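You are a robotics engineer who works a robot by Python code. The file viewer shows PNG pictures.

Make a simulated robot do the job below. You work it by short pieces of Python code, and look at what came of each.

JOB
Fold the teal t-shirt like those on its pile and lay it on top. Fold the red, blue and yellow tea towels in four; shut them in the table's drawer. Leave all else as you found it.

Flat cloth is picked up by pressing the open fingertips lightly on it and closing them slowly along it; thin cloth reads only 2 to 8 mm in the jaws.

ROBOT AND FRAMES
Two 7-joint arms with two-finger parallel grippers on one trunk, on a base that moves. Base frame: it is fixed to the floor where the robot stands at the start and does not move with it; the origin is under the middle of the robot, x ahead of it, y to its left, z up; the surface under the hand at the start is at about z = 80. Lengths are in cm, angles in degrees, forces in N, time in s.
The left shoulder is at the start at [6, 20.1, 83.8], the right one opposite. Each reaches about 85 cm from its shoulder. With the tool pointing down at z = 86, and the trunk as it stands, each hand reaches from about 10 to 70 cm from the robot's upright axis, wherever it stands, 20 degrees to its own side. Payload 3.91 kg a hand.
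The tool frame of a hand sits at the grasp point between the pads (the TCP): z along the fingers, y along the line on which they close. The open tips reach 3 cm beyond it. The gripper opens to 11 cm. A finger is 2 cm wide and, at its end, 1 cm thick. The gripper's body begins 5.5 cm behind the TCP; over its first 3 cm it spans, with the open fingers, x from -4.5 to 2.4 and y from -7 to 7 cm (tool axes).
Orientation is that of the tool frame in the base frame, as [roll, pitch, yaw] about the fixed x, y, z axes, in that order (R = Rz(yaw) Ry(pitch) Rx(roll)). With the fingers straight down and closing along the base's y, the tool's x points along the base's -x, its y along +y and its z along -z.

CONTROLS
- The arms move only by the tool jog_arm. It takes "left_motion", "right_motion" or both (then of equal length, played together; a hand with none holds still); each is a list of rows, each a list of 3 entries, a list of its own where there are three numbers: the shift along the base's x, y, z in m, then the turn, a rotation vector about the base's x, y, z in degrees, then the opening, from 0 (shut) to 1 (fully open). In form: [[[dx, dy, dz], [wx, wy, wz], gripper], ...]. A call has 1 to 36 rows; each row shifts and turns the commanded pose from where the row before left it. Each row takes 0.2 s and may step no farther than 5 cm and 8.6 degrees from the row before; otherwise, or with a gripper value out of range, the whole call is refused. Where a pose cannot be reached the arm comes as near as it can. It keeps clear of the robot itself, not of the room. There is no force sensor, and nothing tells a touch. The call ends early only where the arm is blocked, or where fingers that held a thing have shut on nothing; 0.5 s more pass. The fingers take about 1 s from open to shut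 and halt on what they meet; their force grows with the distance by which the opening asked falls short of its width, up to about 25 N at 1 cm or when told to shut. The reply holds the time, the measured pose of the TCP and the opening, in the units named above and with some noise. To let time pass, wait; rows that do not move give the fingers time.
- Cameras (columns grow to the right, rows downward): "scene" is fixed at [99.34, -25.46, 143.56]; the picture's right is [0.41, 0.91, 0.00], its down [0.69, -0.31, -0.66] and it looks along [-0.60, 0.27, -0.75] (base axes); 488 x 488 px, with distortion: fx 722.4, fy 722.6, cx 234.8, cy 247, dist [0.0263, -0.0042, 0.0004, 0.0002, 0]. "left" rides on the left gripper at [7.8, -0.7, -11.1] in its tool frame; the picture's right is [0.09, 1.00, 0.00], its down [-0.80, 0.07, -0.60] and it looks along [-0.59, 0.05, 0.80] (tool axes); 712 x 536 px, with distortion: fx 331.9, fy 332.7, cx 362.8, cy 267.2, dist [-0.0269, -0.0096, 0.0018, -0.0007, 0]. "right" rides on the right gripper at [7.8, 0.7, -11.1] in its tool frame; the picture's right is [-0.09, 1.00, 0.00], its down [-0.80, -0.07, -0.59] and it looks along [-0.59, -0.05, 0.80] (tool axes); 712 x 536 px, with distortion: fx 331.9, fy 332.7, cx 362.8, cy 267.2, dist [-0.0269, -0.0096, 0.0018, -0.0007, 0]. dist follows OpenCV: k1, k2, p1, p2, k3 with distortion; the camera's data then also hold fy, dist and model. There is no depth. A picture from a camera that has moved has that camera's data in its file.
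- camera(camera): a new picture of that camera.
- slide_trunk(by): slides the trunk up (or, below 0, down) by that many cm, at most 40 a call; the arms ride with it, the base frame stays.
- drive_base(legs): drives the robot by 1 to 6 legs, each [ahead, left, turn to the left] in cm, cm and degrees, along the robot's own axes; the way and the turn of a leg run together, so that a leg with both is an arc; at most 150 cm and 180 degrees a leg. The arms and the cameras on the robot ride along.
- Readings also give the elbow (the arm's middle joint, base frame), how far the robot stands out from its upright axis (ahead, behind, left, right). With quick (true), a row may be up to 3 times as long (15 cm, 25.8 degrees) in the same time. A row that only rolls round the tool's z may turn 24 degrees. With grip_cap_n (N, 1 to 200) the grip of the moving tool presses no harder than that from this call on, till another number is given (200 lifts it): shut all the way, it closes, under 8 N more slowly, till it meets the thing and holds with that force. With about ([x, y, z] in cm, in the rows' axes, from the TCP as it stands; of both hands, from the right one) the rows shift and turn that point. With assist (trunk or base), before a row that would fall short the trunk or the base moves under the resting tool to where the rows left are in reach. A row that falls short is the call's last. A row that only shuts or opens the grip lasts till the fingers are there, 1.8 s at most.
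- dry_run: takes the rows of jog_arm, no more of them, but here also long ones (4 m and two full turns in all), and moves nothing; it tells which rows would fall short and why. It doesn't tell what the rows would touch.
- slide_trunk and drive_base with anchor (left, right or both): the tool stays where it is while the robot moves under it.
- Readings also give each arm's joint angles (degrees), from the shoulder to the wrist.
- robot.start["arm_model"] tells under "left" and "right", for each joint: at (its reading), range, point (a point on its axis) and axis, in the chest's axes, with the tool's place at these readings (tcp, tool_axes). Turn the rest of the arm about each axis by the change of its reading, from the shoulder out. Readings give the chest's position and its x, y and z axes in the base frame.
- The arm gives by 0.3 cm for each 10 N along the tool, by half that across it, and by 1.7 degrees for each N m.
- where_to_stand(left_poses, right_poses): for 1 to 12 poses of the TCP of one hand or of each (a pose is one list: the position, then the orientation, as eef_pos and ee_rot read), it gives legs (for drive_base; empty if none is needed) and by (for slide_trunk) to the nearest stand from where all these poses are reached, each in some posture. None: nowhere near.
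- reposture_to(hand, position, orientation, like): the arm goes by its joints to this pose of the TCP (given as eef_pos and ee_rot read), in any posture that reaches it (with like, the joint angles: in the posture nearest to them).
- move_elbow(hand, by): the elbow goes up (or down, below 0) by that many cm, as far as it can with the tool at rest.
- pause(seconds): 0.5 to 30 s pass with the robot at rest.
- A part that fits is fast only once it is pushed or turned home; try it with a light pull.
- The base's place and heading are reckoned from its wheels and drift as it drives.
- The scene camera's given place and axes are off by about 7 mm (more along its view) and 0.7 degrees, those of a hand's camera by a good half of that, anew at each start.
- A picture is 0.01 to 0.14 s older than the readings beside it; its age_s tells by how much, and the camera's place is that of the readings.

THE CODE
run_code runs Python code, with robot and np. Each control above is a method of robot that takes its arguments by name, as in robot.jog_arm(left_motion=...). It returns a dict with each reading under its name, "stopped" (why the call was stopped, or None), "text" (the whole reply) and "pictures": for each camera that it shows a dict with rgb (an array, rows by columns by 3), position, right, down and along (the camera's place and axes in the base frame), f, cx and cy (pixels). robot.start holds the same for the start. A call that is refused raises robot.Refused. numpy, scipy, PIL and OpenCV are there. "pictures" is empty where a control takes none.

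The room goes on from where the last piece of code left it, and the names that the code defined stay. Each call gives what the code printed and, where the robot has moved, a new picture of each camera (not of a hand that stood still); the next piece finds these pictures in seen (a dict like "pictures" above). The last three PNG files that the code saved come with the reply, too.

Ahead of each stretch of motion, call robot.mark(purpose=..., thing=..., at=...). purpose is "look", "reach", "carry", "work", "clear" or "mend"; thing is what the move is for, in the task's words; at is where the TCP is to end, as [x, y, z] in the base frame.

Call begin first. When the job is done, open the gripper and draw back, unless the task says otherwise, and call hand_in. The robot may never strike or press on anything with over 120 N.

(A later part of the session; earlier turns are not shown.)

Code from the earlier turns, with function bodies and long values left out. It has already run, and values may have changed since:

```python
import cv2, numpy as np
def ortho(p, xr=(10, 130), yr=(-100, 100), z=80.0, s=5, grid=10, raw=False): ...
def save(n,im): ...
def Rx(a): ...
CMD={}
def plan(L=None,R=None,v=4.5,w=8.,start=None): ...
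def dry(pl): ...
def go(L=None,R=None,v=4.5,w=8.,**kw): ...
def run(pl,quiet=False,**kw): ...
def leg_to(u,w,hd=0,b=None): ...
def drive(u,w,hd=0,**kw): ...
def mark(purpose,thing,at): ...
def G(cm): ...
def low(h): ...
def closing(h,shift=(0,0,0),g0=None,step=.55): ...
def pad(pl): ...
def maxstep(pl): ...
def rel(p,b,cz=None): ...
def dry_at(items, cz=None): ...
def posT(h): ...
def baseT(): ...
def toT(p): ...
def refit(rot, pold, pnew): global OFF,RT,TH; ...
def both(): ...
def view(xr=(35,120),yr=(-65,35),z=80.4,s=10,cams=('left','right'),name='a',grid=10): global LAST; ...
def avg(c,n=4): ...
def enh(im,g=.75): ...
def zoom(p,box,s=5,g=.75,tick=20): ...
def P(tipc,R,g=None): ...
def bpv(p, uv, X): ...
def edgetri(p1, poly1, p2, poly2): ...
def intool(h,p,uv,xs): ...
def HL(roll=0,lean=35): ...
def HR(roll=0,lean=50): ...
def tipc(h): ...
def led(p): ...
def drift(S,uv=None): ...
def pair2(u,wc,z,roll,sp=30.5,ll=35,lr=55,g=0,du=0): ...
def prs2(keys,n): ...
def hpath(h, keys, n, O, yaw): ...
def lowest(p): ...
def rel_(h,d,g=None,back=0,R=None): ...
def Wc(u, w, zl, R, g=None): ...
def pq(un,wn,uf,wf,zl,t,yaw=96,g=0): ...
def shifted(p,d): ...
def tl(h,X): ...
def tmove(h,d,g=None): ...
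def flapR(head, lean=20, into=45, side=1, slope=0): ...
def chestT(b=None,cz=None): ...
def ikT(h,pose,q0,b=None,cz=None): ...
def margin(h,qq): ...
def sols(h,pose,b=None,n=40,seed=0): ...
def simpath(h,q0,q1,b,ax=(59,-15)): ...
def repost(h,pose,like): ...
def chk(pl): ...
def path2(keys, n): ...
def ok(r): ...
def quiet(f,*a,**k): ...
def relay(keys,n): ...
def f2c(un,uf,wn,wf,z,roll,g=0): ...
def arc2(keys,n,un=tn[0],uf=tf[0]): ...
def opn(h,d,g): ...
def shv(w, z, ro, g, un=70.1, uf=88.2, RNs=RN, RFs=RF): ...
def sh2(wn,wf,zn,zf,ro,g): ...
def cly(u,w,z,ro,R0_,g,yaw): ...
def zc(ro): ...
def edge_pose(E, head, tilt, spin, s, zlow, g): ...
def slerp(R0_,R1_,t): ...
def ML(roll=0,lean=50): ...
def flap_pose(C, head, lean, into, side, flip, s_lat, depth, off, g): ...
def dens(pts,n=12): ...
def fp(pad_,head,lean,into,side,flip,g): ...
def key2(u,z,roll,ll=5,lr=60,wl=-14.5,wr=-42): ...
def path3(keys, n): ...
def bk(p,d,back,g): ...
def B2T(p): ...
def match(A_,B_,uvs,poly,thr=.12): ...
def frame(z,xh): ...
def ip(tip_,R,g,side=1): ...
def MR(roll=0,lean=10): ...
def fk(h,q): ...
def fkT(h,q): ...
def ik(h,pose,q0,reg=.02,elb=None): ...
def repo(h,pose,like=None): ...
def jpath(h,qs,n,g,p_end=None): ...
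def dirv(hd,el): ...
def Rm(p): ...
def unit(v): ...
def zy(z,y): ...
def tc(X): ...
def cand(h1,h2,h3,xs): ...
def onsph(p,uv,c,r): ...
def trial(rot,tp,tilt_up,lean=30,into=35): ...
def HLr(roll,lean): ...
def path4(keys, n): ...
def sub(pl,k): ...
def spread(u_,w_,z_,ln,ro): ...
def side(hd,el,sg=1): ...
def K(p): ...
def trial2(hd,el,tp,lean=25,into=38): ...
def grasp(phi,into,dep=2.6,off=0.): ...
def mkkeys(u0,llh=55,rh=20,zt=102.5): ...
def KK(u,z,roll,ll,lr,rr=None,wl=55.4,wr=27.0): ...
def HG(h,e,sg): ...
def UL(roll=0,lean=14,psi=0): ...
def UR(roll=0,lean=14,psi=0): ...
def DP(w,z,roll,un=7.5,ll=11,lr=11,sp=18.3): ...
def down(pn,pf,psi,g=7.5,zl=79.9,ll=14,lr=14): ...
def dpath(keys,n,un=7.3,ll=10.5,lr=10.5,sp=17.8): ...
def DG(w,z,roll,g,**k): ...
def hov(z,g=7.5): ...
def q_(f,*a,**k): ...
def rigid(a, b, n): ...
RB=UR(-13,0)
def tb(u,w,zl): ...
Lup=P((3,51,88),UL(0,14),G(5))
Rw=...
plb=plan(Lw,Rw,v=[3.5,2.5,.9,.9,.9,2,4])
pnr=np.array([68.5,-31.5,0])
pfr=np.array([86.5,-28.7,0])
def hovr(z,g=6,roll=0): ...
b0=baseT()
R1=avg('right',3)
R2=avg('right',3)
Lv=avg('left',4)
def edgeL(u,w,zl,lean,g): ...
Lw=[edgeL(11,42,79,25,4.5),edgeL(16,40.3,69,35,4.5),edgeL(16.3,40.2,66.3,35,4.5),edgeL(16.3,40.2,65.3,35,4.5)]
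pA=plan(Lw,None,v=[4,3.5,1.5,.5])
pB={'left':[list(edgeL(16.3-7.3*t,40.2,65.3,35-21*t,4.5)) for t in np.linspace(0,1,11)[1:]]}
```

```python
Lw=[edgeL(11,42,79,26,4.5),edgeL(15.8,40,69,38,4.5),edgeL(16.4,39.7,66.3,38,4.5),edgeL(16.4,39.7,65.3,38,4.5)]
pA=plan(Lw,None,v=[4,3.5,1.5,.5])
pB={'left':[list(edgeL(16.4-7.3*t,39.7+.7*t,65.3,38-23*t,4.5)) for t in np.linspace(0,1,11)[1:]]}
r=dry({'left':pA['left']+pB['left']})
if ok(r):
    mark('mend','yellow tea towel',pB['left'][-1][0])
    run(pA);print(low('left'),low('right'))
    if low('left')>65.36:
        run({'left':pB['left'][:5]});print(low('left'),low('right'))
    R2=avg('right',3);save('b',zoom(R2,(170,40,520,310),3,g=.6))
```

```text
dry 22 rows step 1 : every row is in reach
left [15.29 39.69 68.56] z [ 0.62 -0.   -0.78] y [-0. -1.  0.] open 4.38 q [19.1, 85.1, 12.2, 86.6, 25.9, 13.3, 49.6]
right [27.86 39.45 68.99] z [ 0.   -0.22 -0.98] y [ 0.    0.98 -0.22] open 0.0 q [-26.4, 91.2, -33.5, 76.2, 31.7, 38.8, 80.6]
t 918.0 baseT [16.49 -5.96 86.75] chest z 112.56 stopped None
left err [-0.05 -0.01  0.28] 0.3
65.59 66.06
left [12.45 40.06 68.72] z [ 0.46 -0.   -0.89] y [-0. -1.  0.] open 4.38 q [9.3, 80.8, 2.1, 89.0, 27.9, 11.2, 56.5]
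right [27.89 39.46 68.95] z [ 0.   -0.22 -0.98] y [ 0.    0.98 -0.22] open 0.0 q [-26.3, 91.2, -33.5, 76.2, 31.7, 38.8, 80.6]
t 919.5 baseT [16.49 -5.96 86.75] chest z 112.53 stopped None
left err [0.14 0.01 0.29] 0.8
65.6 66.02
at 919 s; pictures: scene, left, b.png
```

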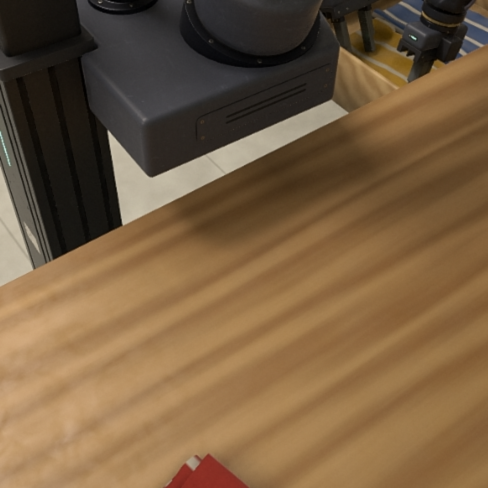

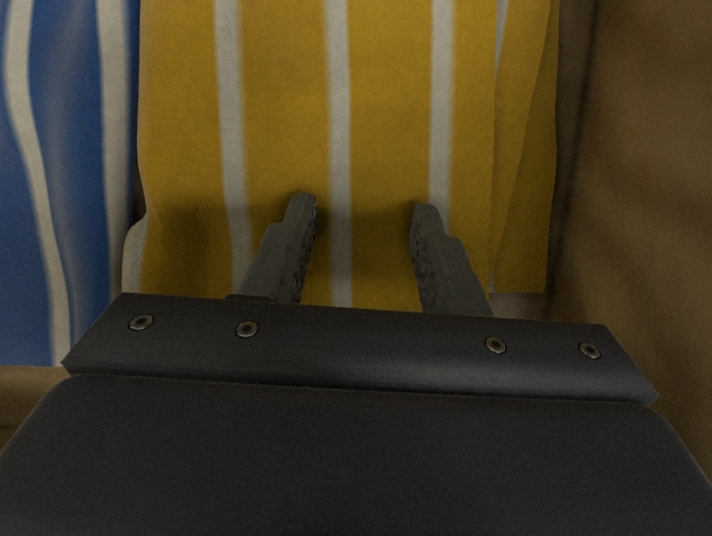

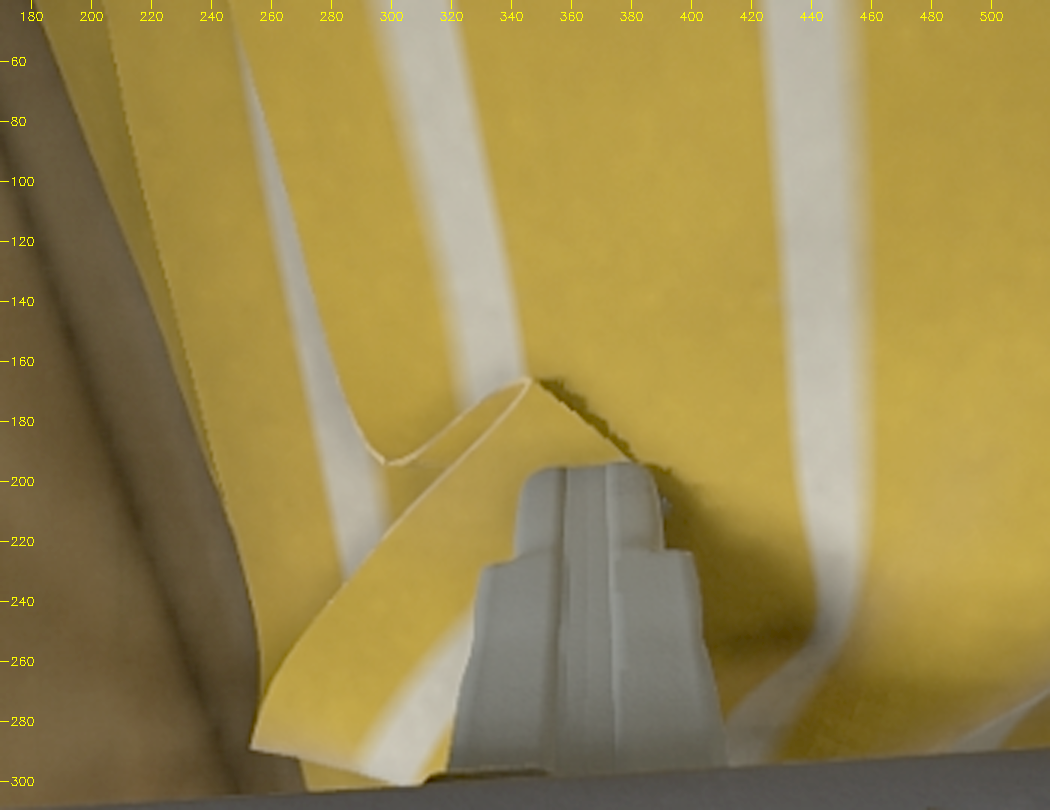

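```python
run({'left':pB['left'][5:]});print(low('left'),low('right'))
R2=avg('right',3);save('b',zoom(R2,(170,40,520,310),3,g=.6))
```

```text
left [ 9.45 40.35 68.76] z [ 0.27  0.   -0.96] y [-0. -1. -0.] open 4.38 q [-2.8, 79.6, -10.3, 90.3, 30.1, 10.8, 64.3]
right [27.91 39.44 68.96] z [-0.   -0.22 -0.97] y [ 0.    0.97 -0.22] open 0.0 q [-26.4, 91.2, -33.5, 76.2, 31.7, 38.8, 80.6]
t 920.9 baseT [16.49 -5.96 86.75] chest z 112.54 stopped None
left err [ 0.16 -0.05  0.3 ] 0.4
65.6 66.04
at 921 s; pictures: scene, left, b.png
```

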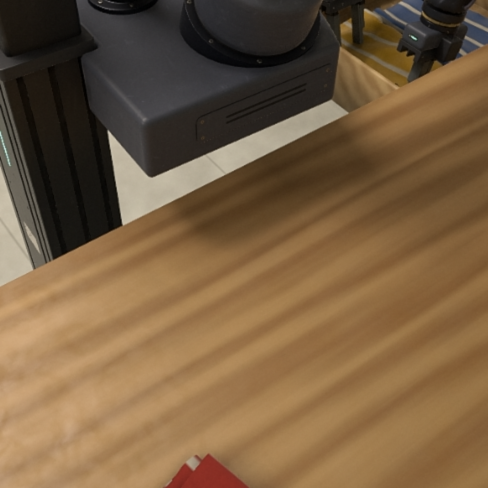

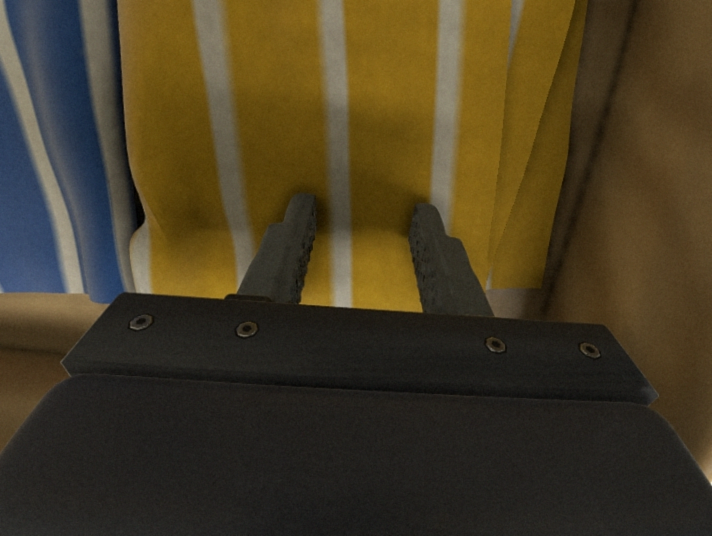

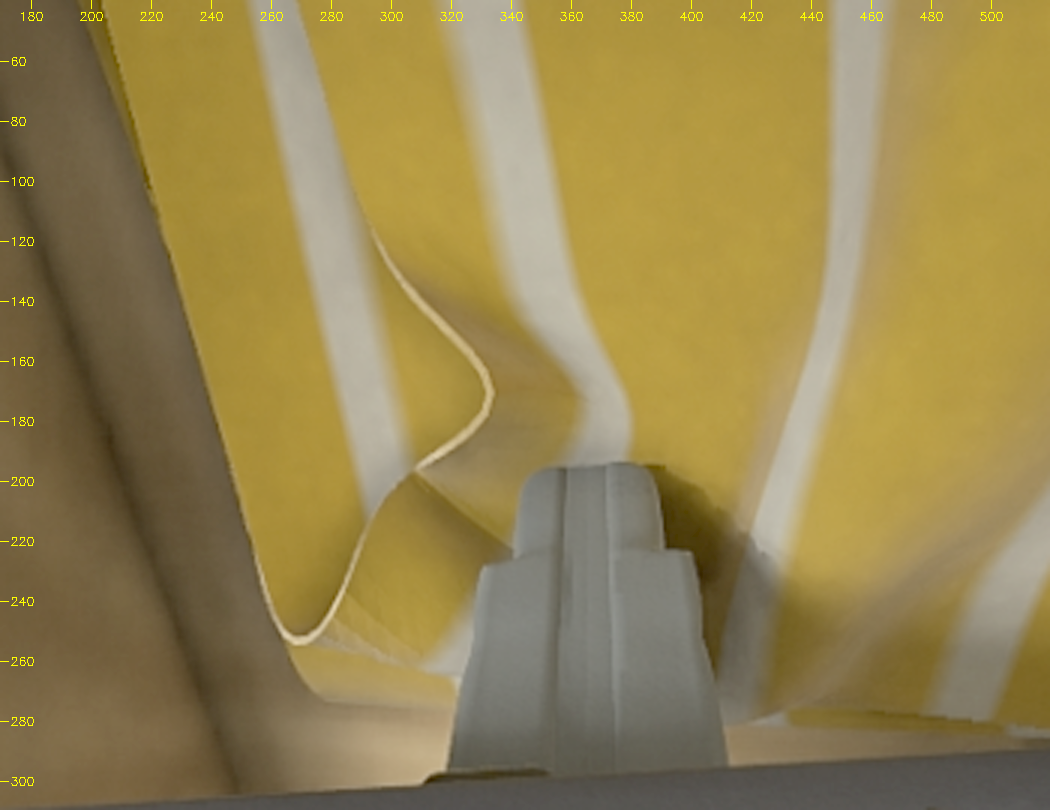

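```python
mark('clear','yellow tea towel',(18,44,85))
cl,cr=CMD['left'],CMD['right']
e=DG(44,82,0,5,un=9,sp=18,ll=14,lr=12)
pl=plan([(cl[0]+[0,0,3],cl[1],G(4.5)),e[0]],[(cr[0]+[0,0.3,4],cr[1],0),e[1]],v=[1.5,4]);r=dry(pl)
print([np.round(x[0]+x[1]@np.array([-4.5,0,-8.5]),1).tolist() for x in pl['right']])
if ok(r):
    run(pl)
    Lv=avg('left');Rv=avg('right')
    save('a',enh(ortho(Lv,(-3,37),(25,63),65.8,18,5)));save('b',enh(ortho(Rv,(-3,37),(25,63),65.8,18,5)))
```

```text
dry 7 rows step 1 : every row is in reach
[[32.4, 41.4, 78.6], [32.4, 41.5, 79.9], [32.4, 41.6, 81.2], [32.8, 42.2, 84.1], [33.1, 42.8, 86.9], [33.5, 43.4, 89.6], [33.8, 44.0, 92.3]]
left [ 8.2  43.91 84.88] z [ 0.24  0.   -0.97] y [ 0. -1. -0.] open 5.0 q [-17.2, 58.1, -22.0, 96.8, 26.2, 29.3, 75.1]
right [27.56 43.97 84.88] z [-0.21 -0.   -0.98] y [ 0.  1. -0.] open 4.97 q [-27.5, 64.2, -30.8, 91.5, 34.9, 35.8, 69.2]
t 923.6 baseT [16.49 -5.96 86.75] chest z 112.52 stopped None
left err [-0.08 -0.09 -0.03] 0.1
right err [-0.06 -0.03 -0.05] 0.2
at 924 s; pictures: scene, right, left, a.png, b.png
```

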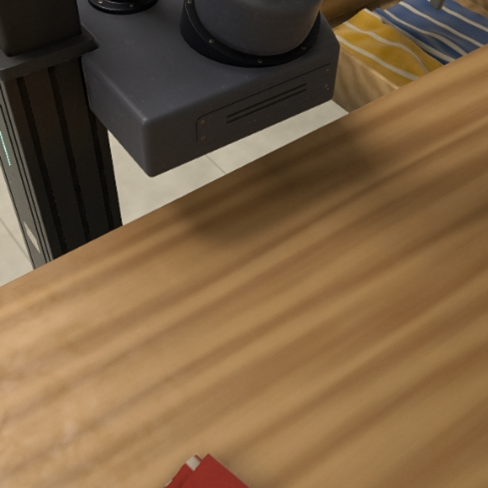

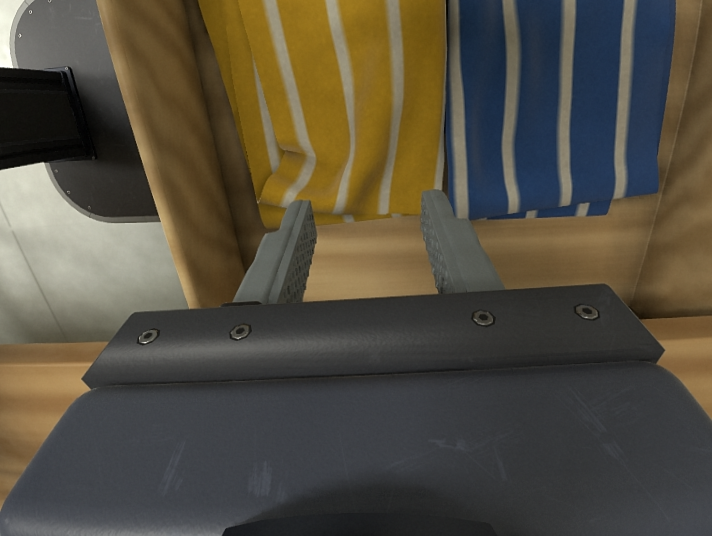

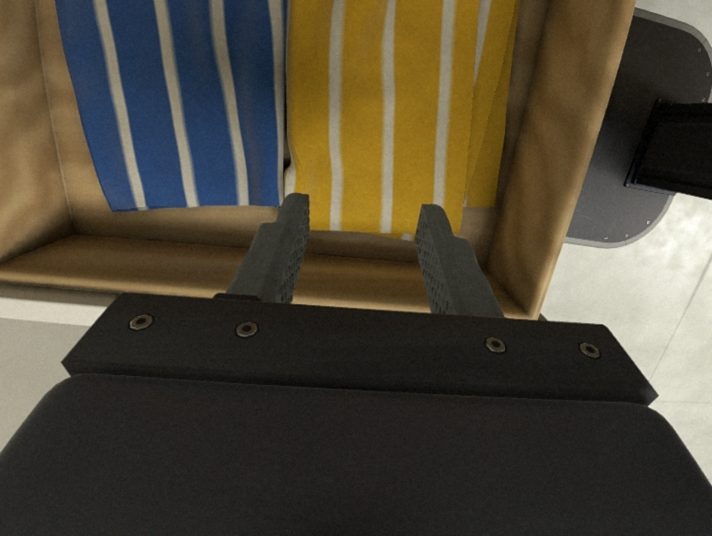

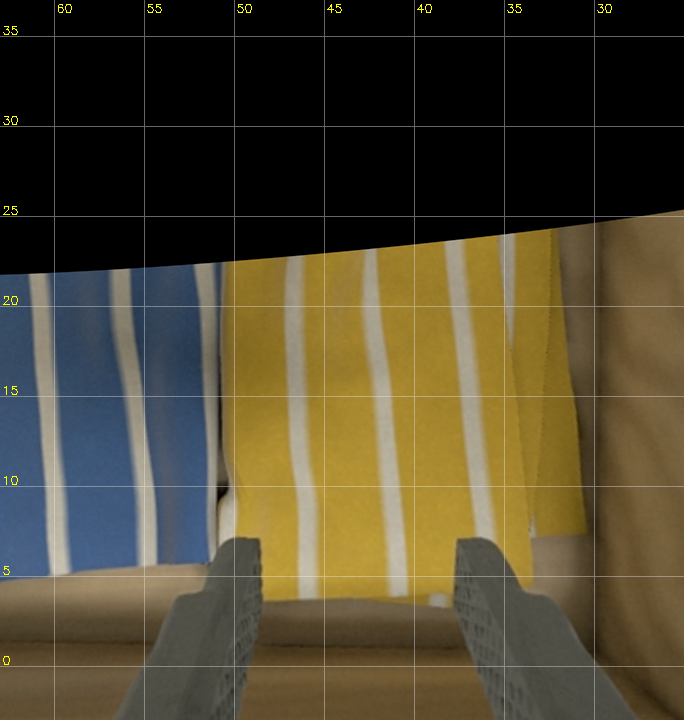

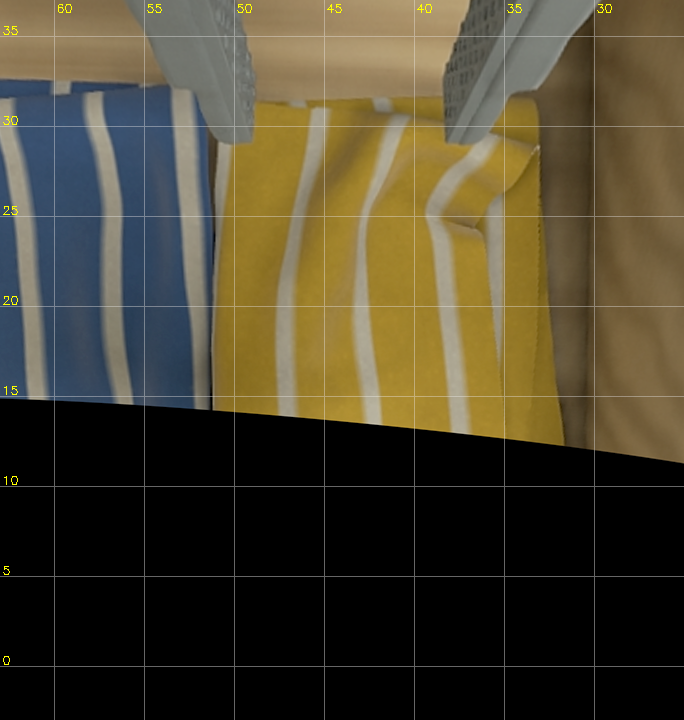

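```python
S3=(21,-51,46)
hl,hr=hovr(94,6)
hl2,hr2=rel(hl,S3),rel(hr,S3)
print(np.round(hl2[0],1),np.round(hr2[0],1))
mid=DG(44,89,0,6,un=12,sp=18,ll=14,lr=14)
p0=plan([mid[0]],[mid[1]],v=4);p1=rigid([p0['left'][-1],p0['right'][-1]],[hl2,hr2],11)
pl={h:p0[h]+p1[h] for h in p0};r=dry(pl);print(maxstep(pl))
b0=baseT();print(q_(dry_at,[(b0,*mid),(S3,hl,hr),(S3,*hovr(80)),(S3,*hovr(100))])['text'],leg_to(*S3))
if ok(r):
    mark('reach','red tea towel',(77.5,-30,97))
    run(pl,quiet=True);drive(*S3)
    Lv=avg('left');Rv=avg('right')
    save('a',enh(ortho(Lv,(55,100),(-58,-15),81,16,5)));save('b',enh(ortho(Rv,(55,100),(-58,-15),81,16,5)))
```

```text
[39.3 39.3 96.9] [52.  54.2 96.9]
dry 13 rows step 1 : every row is in reach
{'left': (np.float64(3.8), np.float64(5.9)), 'right': (np.float64(3.8), np.float64(5.9))}
every row is in reach [-40.30146110160809, -22.65582248573613, -40.75]
left [ 67.85 -30.22  96.93] z [ 0.24  0.05 -0.97] y [ 0.17 -0.99 -0.01] open 5.98 q [-70.4, 73.5, -45.5, 75.3, 38.2, 47.5, 165.4]
right [ 87.34 -26.91  96.92] z [-0.24 -0.04 -0.97] y [-0.17  0.99  0.01] open 5.98 q [2.3, 64.9, -29.9, 38.9, 12.9, 87.3, 19.6]
t 930.5 baseT [ 22.5  -50.39  46.85] chest z 112.44 stopped None
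at 930 s; pictures: scene, right, left, a.png, b.png
```

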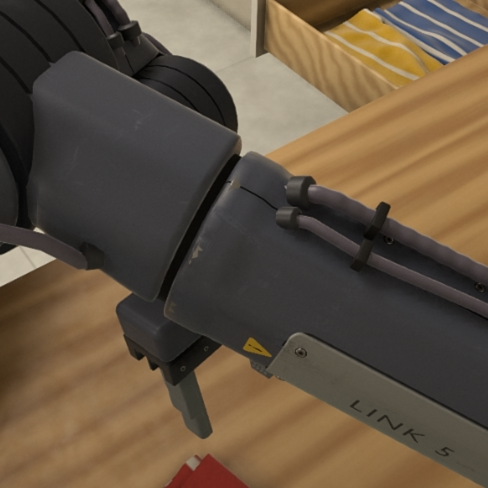

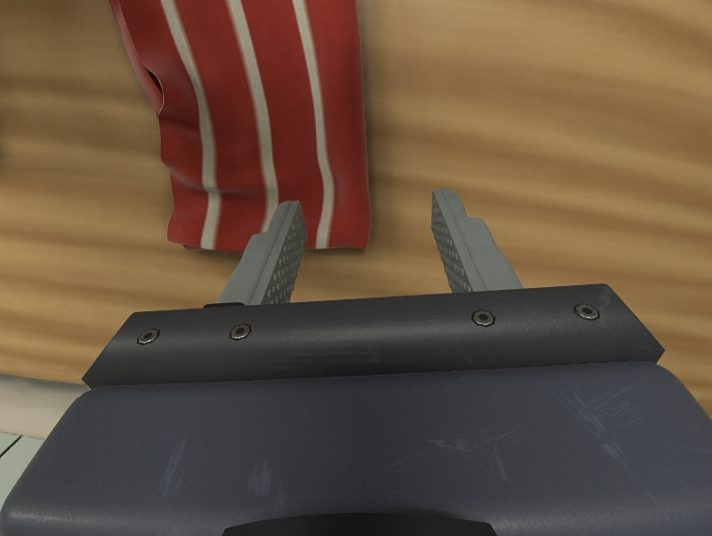

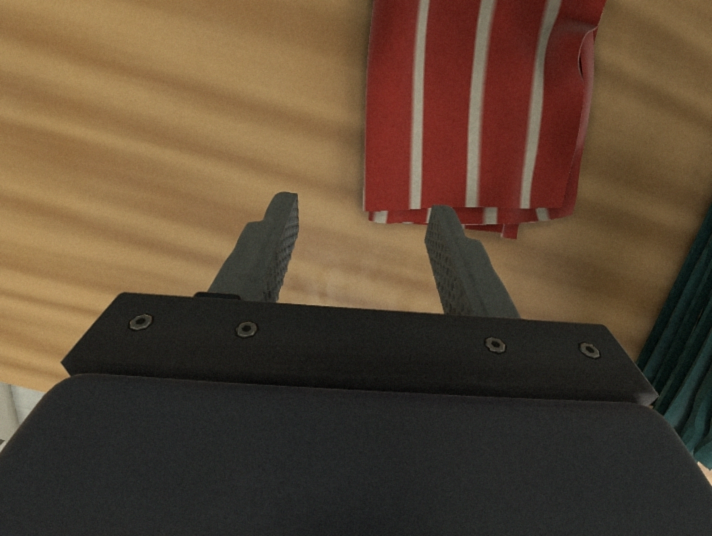

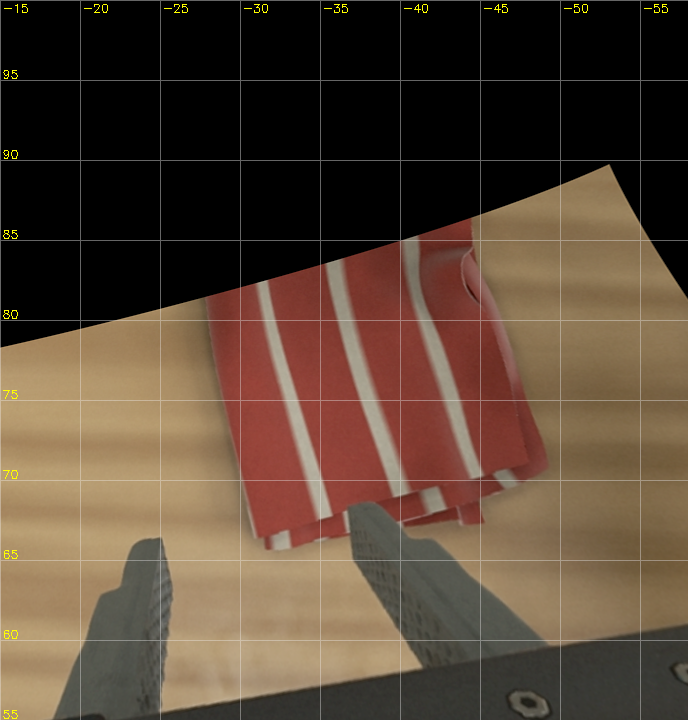

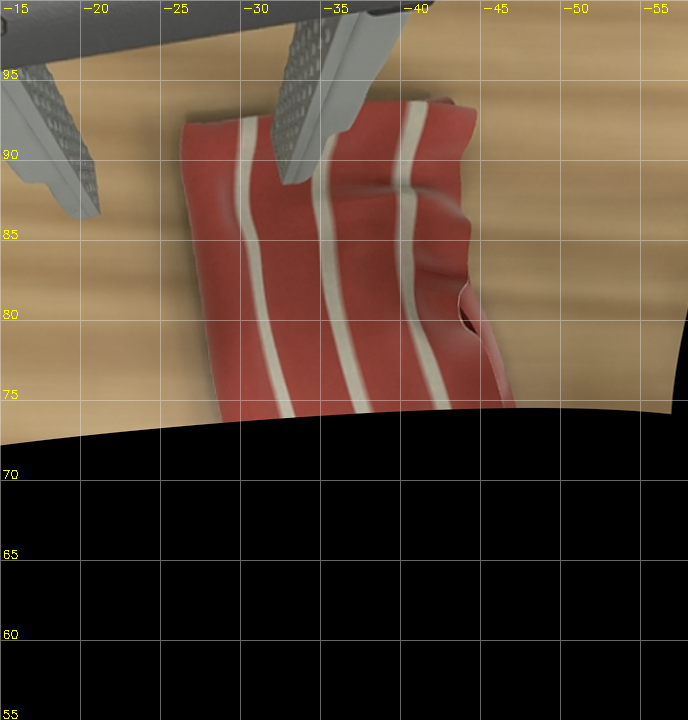

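```python
psi=11;nn=np.array([-np.sin(np.radians(psi)),np.cos(np.radians(psi)),0]);g=6.0;rl=-4
cn=np.array([69.3,-30.25,0])-1.6*nn;cf=np.array([86.0,-26.9,0])-1.6*nn
RLr,RRr=UL(rl,14,psi),UR(rl,14,psi)
zc=80.17+np.sin(np.radians(14))-3.0*np.sin(np.radians(-rl))   # inner finger's low edge at 80.17
Lw=[P(cn+[0,0,zc+3],RLr,G(g)),P(cn+[0,0,zc],RLr,G(g))];Rw=[P(cf+[0,0,zc+3],RRr,G(g)),P(cf+[0,0,zc],RRr,G(g))]
pl=plan(Lw,Rw,v=[3.5,1.0]);r=dry(pl);print(lowest(Lw[1]),lowest(Rw[1]),zc)
for x in(Lw[1],Rw[1]): print(np.round([x[0]+x[1]@np.array([0,s*3,3]) for s in(-1,1)],2).tolist())
```

```text
dry 7 rows step 1 : every row is in reach
79.7 79.7 80.2026524743673
[[69.03, -28.88, 79.99], [70.18, -34.76, 80.41]]
[[86.88, -31.41, 80.41], [85.73, -25.53, 79.99]]
at 930 s; pictures: scene
```

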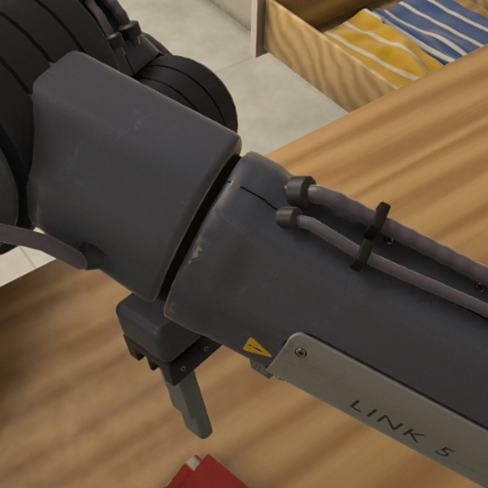

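```python
rl=-2;RLr,RRr=UL(rl,14,psi),UR(rl,14,psi)
zc=80.2+np.sin(np.radians(14))-3.0*np.sin(np.radians(-rl))
Lw=[P(cn+[0,0,zc+2.7],RLr,G(g)),P(cn+[0,0,zc],RLr,G(g))];Rw=[P(cf+[0,0,zc+2.7],RRr,G(g)),P(cf+[0,0,zc],RRr,G(g))]
pl=plan(Lw,Rw,v=[3.5,.9]);r=dry(pl)
if ok(r):
    mark('reach','red tea towel',(78,-30,83.2));run(pl);print(low('left'),low('right'))
```

```text
dry 7 rows step 1 : every row is in reach
left [ 68.82 -31.83  83.41] z [ 0.25  0.01 -0.97] y [ 0.19 -0.98  0.04] open 5.98 q [-64.2, 87.5, -37.1, 71.0, 44.3, 34.7, 164.0]
right [ 87.   -28.21  83.33] z [-0.23 -0.08 -0.97] y [-0.19  0.98 -0.03] open 5.98 q [6.9, 76.4, -28.7, 39.9, 12.2, 74.6, 17.9]
t 932.4 baseT [ 22.5  -50.39  46.85] chest z 112.45 stopped None
left err [-0.05  0.03  0.16] 0.3
right err [-0.    0.03  0.08] 0.2
80.26 80.18
at 932 s; pictures: scene, right, left
```

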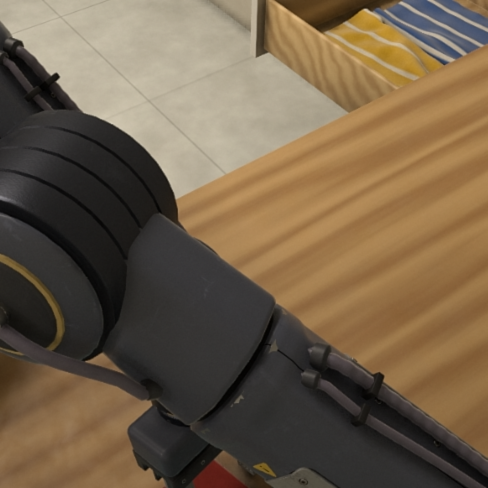

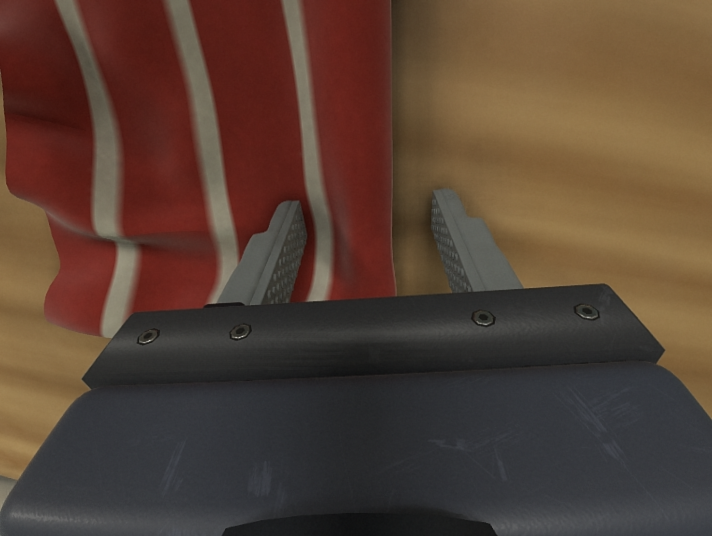

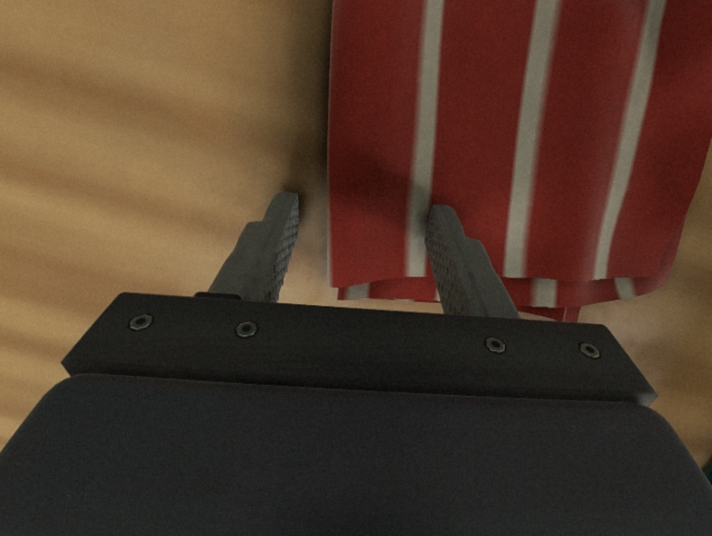

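```python
mark('reach','red tea towel',(78,-33,83.2))
run(pad({'left':closing('left',RLr[:,1]*2.8+[0,0,-.05]),'right':closing('right',-RRr[:,1]*2.8+[0,0,-.08])}))
Lv=avg('left');Rv=avg('right')
save('a',zoom(Rv,(250,60,490,310),4,g=.55));save('b',zoom(Lv,(250,60,490,310),4,g=.55))
```

```text
left [ 69.5  -34.45  83.52] z [ 0.25  0.01 -0.97] y [ 0.19 -0.98  0.04] open 1.44 q [-67.7, 89.5, -39.1, 68.9, 46.5, 36.6, 166.9]
right [ 87.43 -30.78  83.43] z [-0.24 -0.08 -0.97] y [-0.19  0.98 -0.03] open 0.73 q [8.1, 73.7, -28.8, 44.3, 11.8, 72.8, 15.3]
t 934.8 baseT [ 22.5  -50.39  46.85] chest z 112.34 stopped None
left err [0.09 0.16 0.23] 0.4
right err [-0.1   0.2   0.17] 0.3
at 935 s; pictures: scene, right, left, a.png, b.png
```

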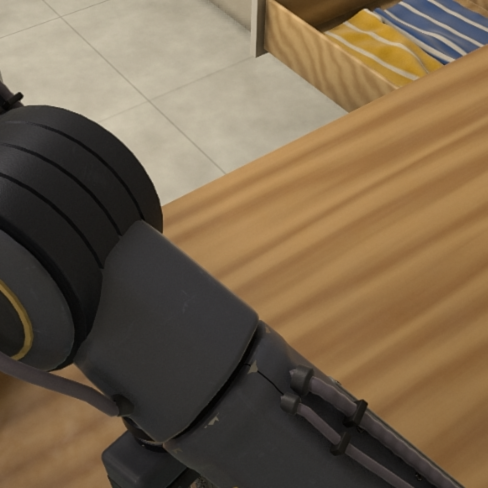

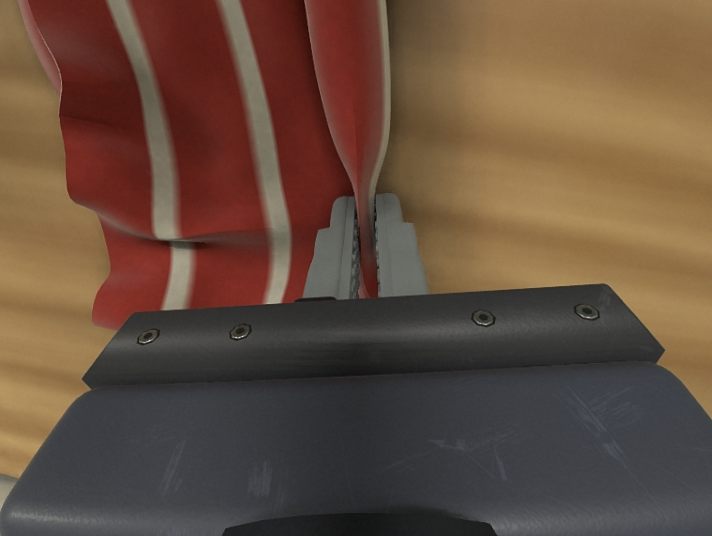

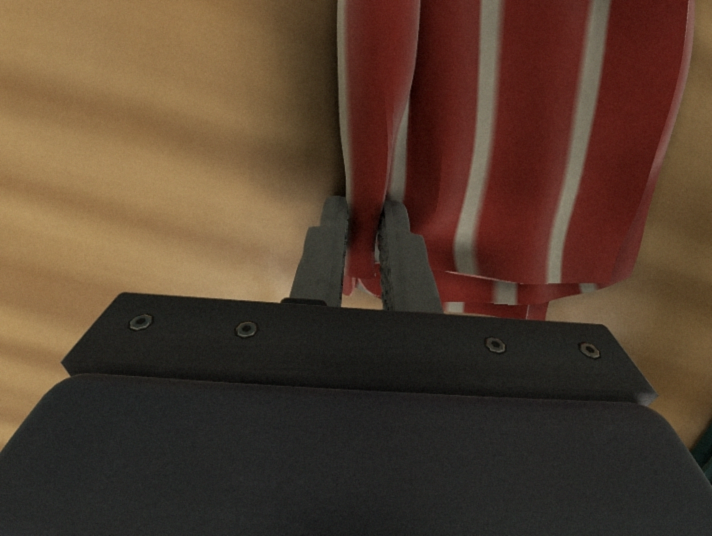

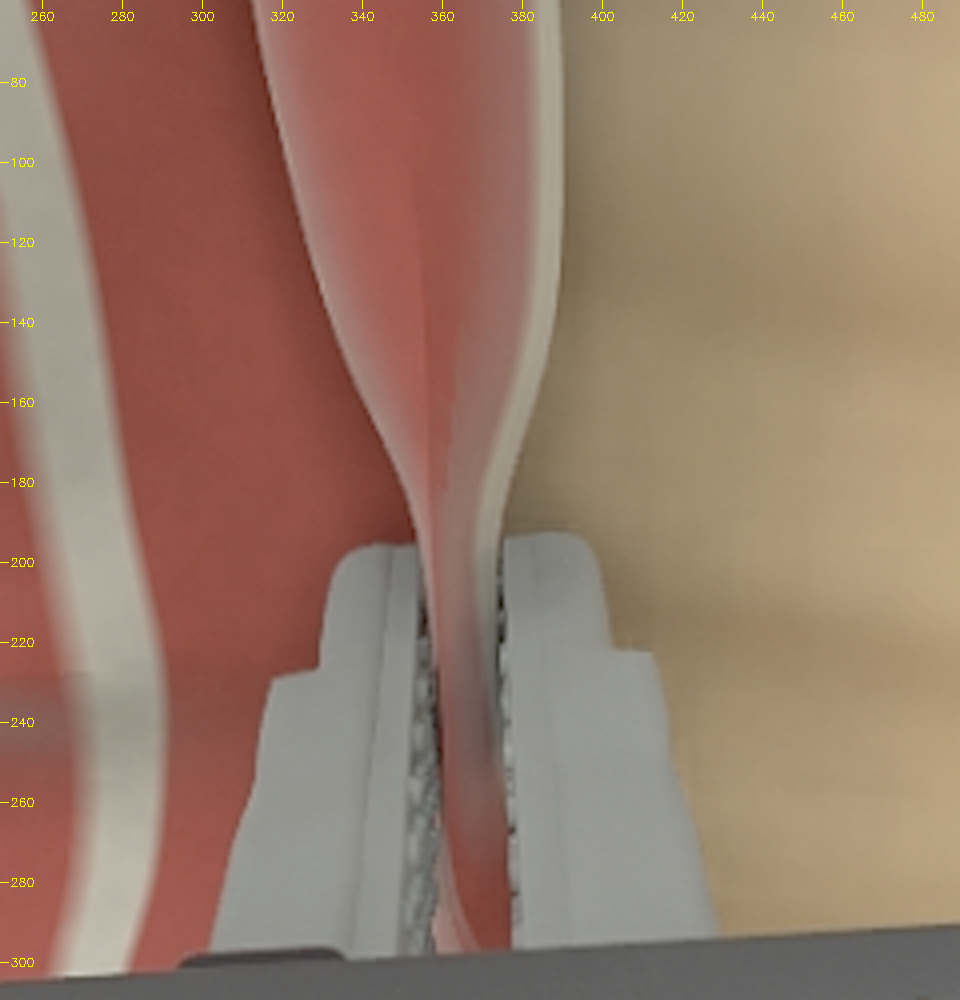

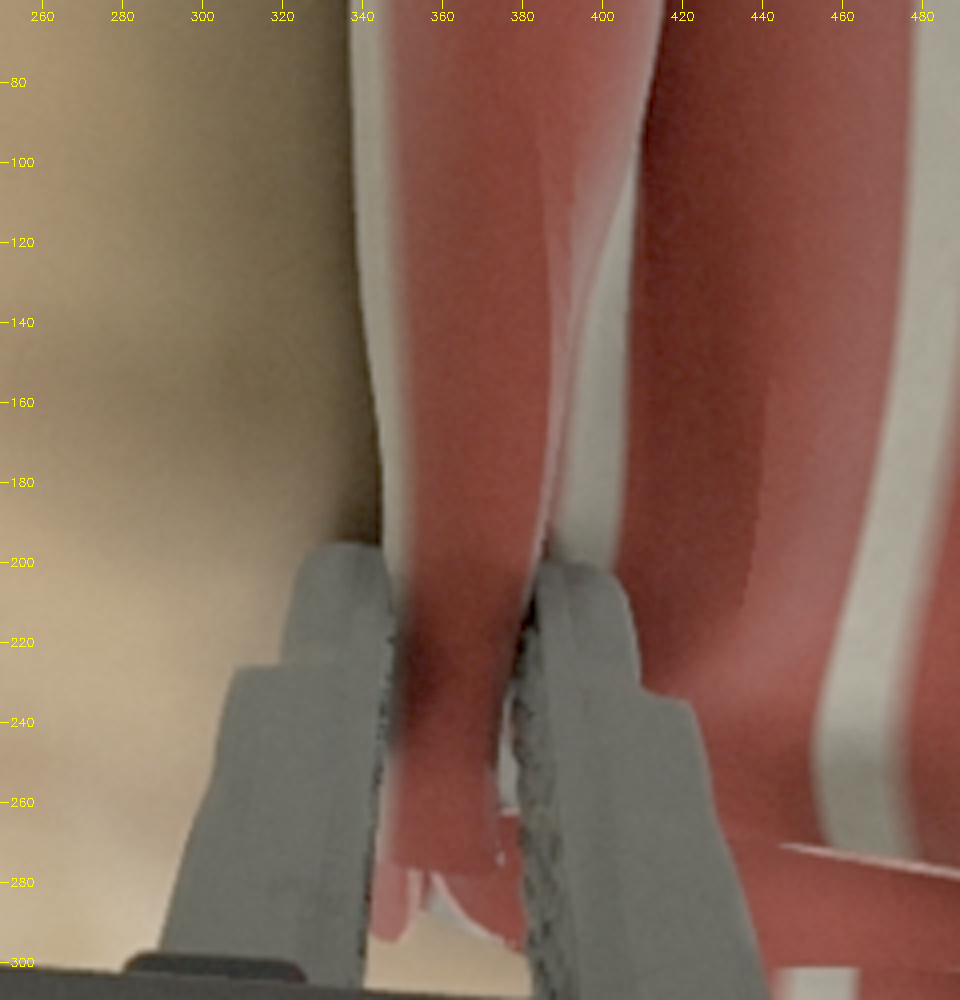

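```python
mark('mend','red tea towel',CMD['left'][0])
p0,R0,_=CMD['left'];y=R0[:,1];g1=2.9;c=p0+(g1/2-0.72-.15)*y
rows=[[p0+[0,0,.7],R0,G(1.8)],[c+[0,0,1.0],R0,G(g1)],[c+[0,0,.7],R0,G(g1)],[c+[0,0,.2],R0,G(g1)],[c+[0,0,-.03],R0,G(g1)]]
run({'left':rows},quiet=True)
run({'left':closing('left',-(g1/2-.3)*y,step=.5)})
Lv=avg('left');save('b',zoom(Lv,(250,60,490,310),4,g=.55))
```

```text
left [ 69.38 -34.1   83.55] z [ 0.25  0.01 -0.97] y [ 0.19 -0.98  0.04] open 0.73 q [-67.1, 89.0, -38.7, 69.4, 46.5, 36.4, 166.1]
right [ 87.45 -30.81  83.43] z [-0.24 -0.08 -0.97] y [-0.19  0.98 -0.03] open 0.73 q [8.1, 73.7, -28.8, 44.3, 11.8, 72.7, 15.3]
t 937.5 baseT [ 22.5  -50.39  46.85] chest z 112.34 stopped None
left err [ 0.08 -0.05  0.31] 0.6
at 938 s; pictures: scene, left, b.png
```

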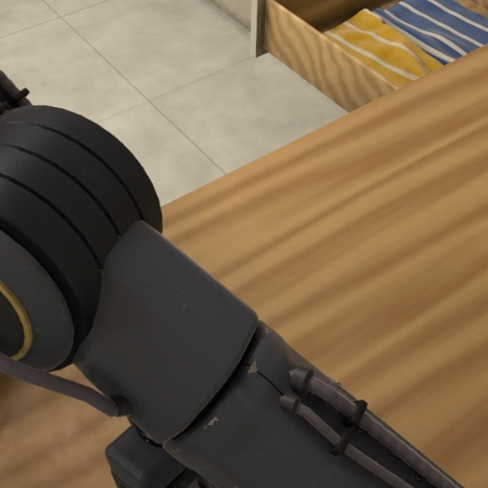

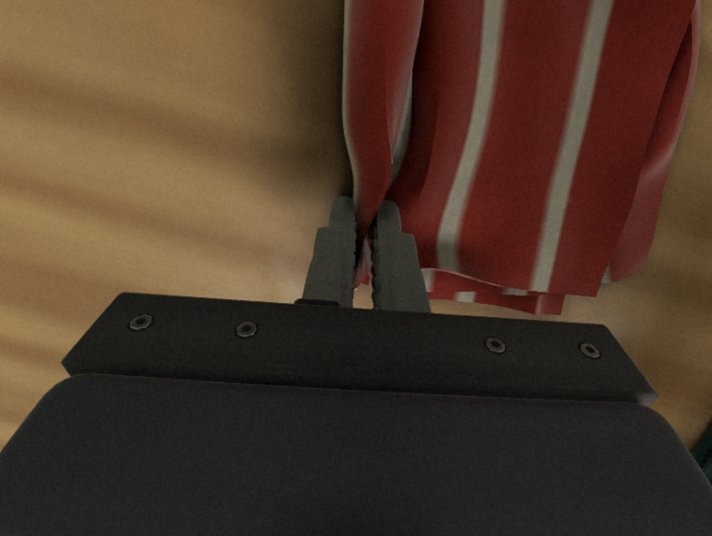

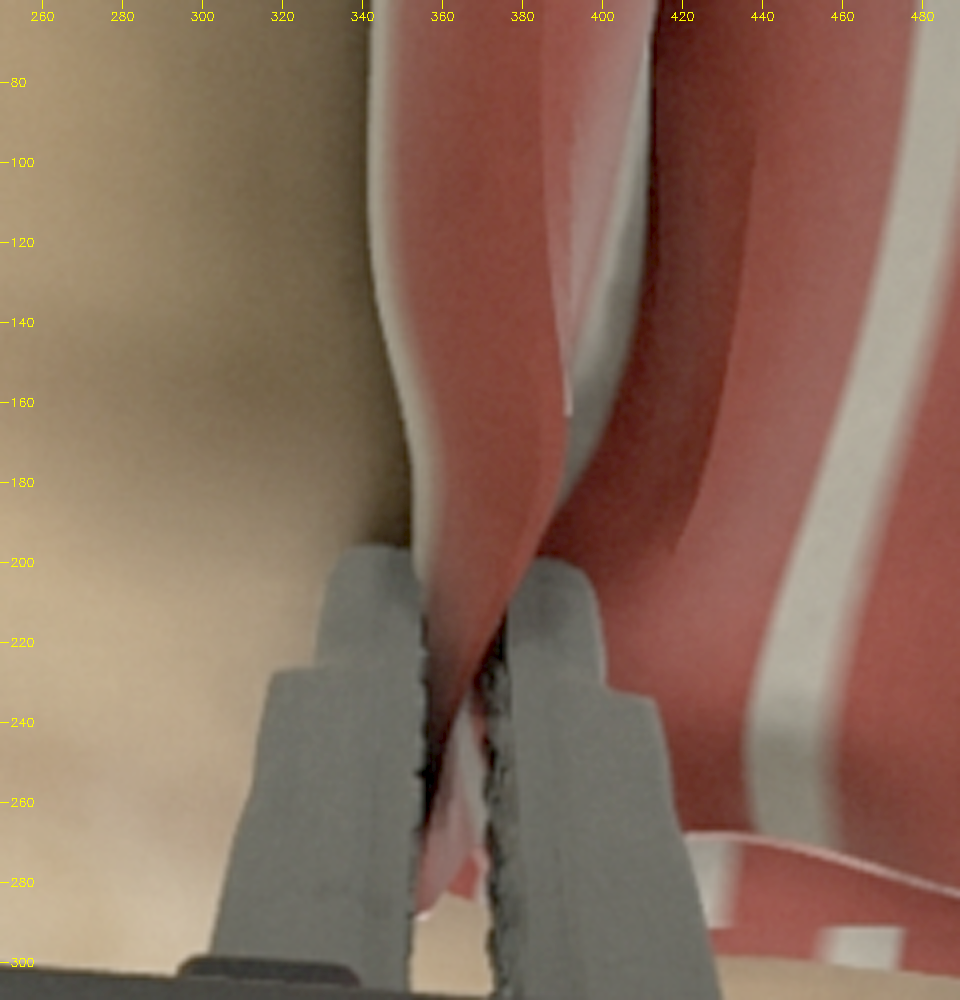

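```python
mark('carry','red tea towel',(78,-34,91))
cl,cr=CMD['left'],CMD['right']
go([(cl[0]+[0,0,7.3]-1.5*nn,UL(0,14,psi),0)],[(cr[0]+[0,0,7.3]-1.5*nn,UR(0,14,psi),0)],v=1.3)
```

```text
left [ 69.55 -35.49  90.51] z [ 0.24  0.04 -0.97] y [ 0.19 -0.98  0.  ] open 0.42 q [-74.4, 85.0, -47.0, 70.0, 47.1, 45.9, 169.5]
right [ 87.76 -32.42  90.55] z [-0.24 -0.05 -0.97] y [-0.19  0.98  0.  ] open 0.42 q [6.3, 63.7, -28.9, 51.0, 11.0, 75.3, 13.1]
t 939.2 baseT [ 22.5  -50.39  46.85] chest z 112.42 stopped None
left err [-0.04  0.03 -0.03] 0.2
right err [-0.06  0.04 -0.01] 0.2
at 939 s; pictures: scene, right, left
```

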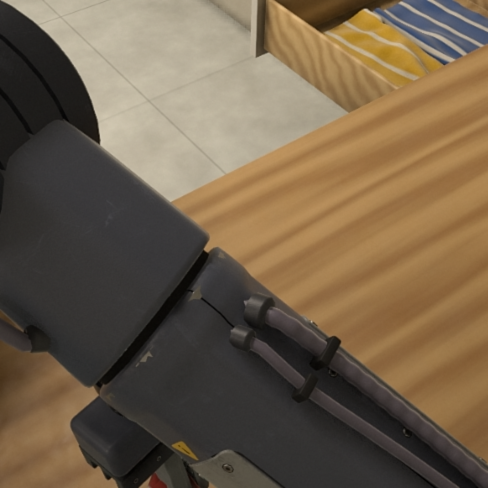

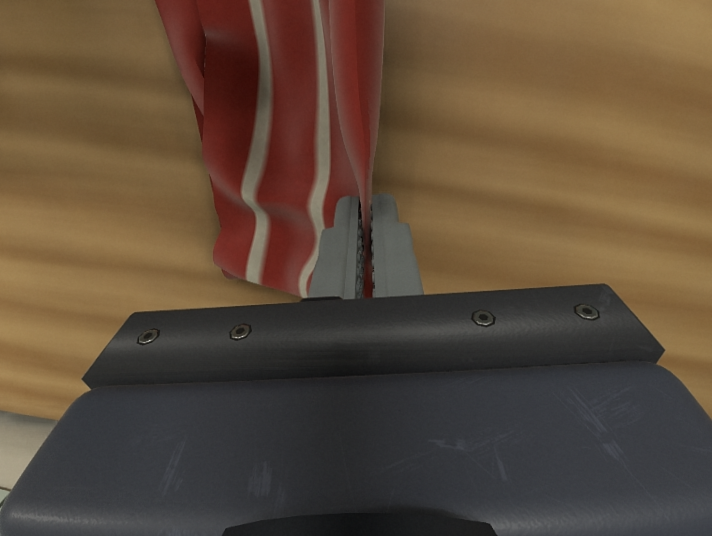

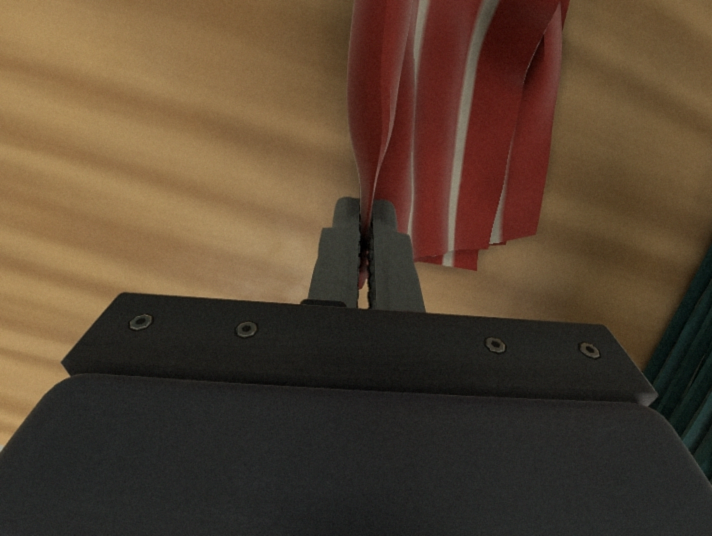

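```python
RK=dict(un=8.3,sp=17.0,ll=12.5,lr=11.5);S2=(17,-4.7,87)
cl,cr=CMD['left'],CMD['right']
p0=plan([(cl[0]+[0,0,10]-1.5*nn,cl[1],0)],[(cr[0]+[0,0,10]-1.5*nn,cr[1],0)],v=2)
c0=DG(22.6,98.5,0,0,**RK);c1=[rel(c0[0],S2),rel(c0[1],S2)]
p1=rigid([p0['left'][-1],p0['right'][-1]],c1,19)
pl={h:p0[h]+p1[h] for h in p0};r=dry(pl);print(maxstep(pl))
if ok(r):
    mark('carry','red tea towel',(17,22.6,101))
    run(pl)
    S=avg('scene');save('a',cv2.resize(S['rgb'][60:420,0:330],None,fx=3,fy=3,interpolation=cv2.INTER_CUBIC))
```

```text
dry 25 rows step 1 : every row is in reach
{'left': (np.float64(2.7), np.float64(3.5)), 'right': (np.float64(2.8), np.float64(3.5))}
left [ 32.96 -23.5  101.43] z [ 0.16 -0.14 -0.98] y [-0.64 -0.76  0.  ] open 0.38 q [-78.9, 20.9, -64.4, 138.3, 19.8, 35.5, 92.2]
right [ 46.86 -35.29 101.5 ] z [-0.16  0.13 -0.98] y [ 0.64  0.77 -0.  ] open 0.42 q [-67.9, 20.6, -47.6, 134.5, 12.6, 35.9, 98.1]
t 945.3 baseT [ 22.5  -50.39  46.85] chest z 112.41 stopped None
left err [ 0. -0.  0.] 0.2
right err [-0.04 -0.02  0.06] 0.3
at 946 s; pictures: scene, right, left, a.png
```

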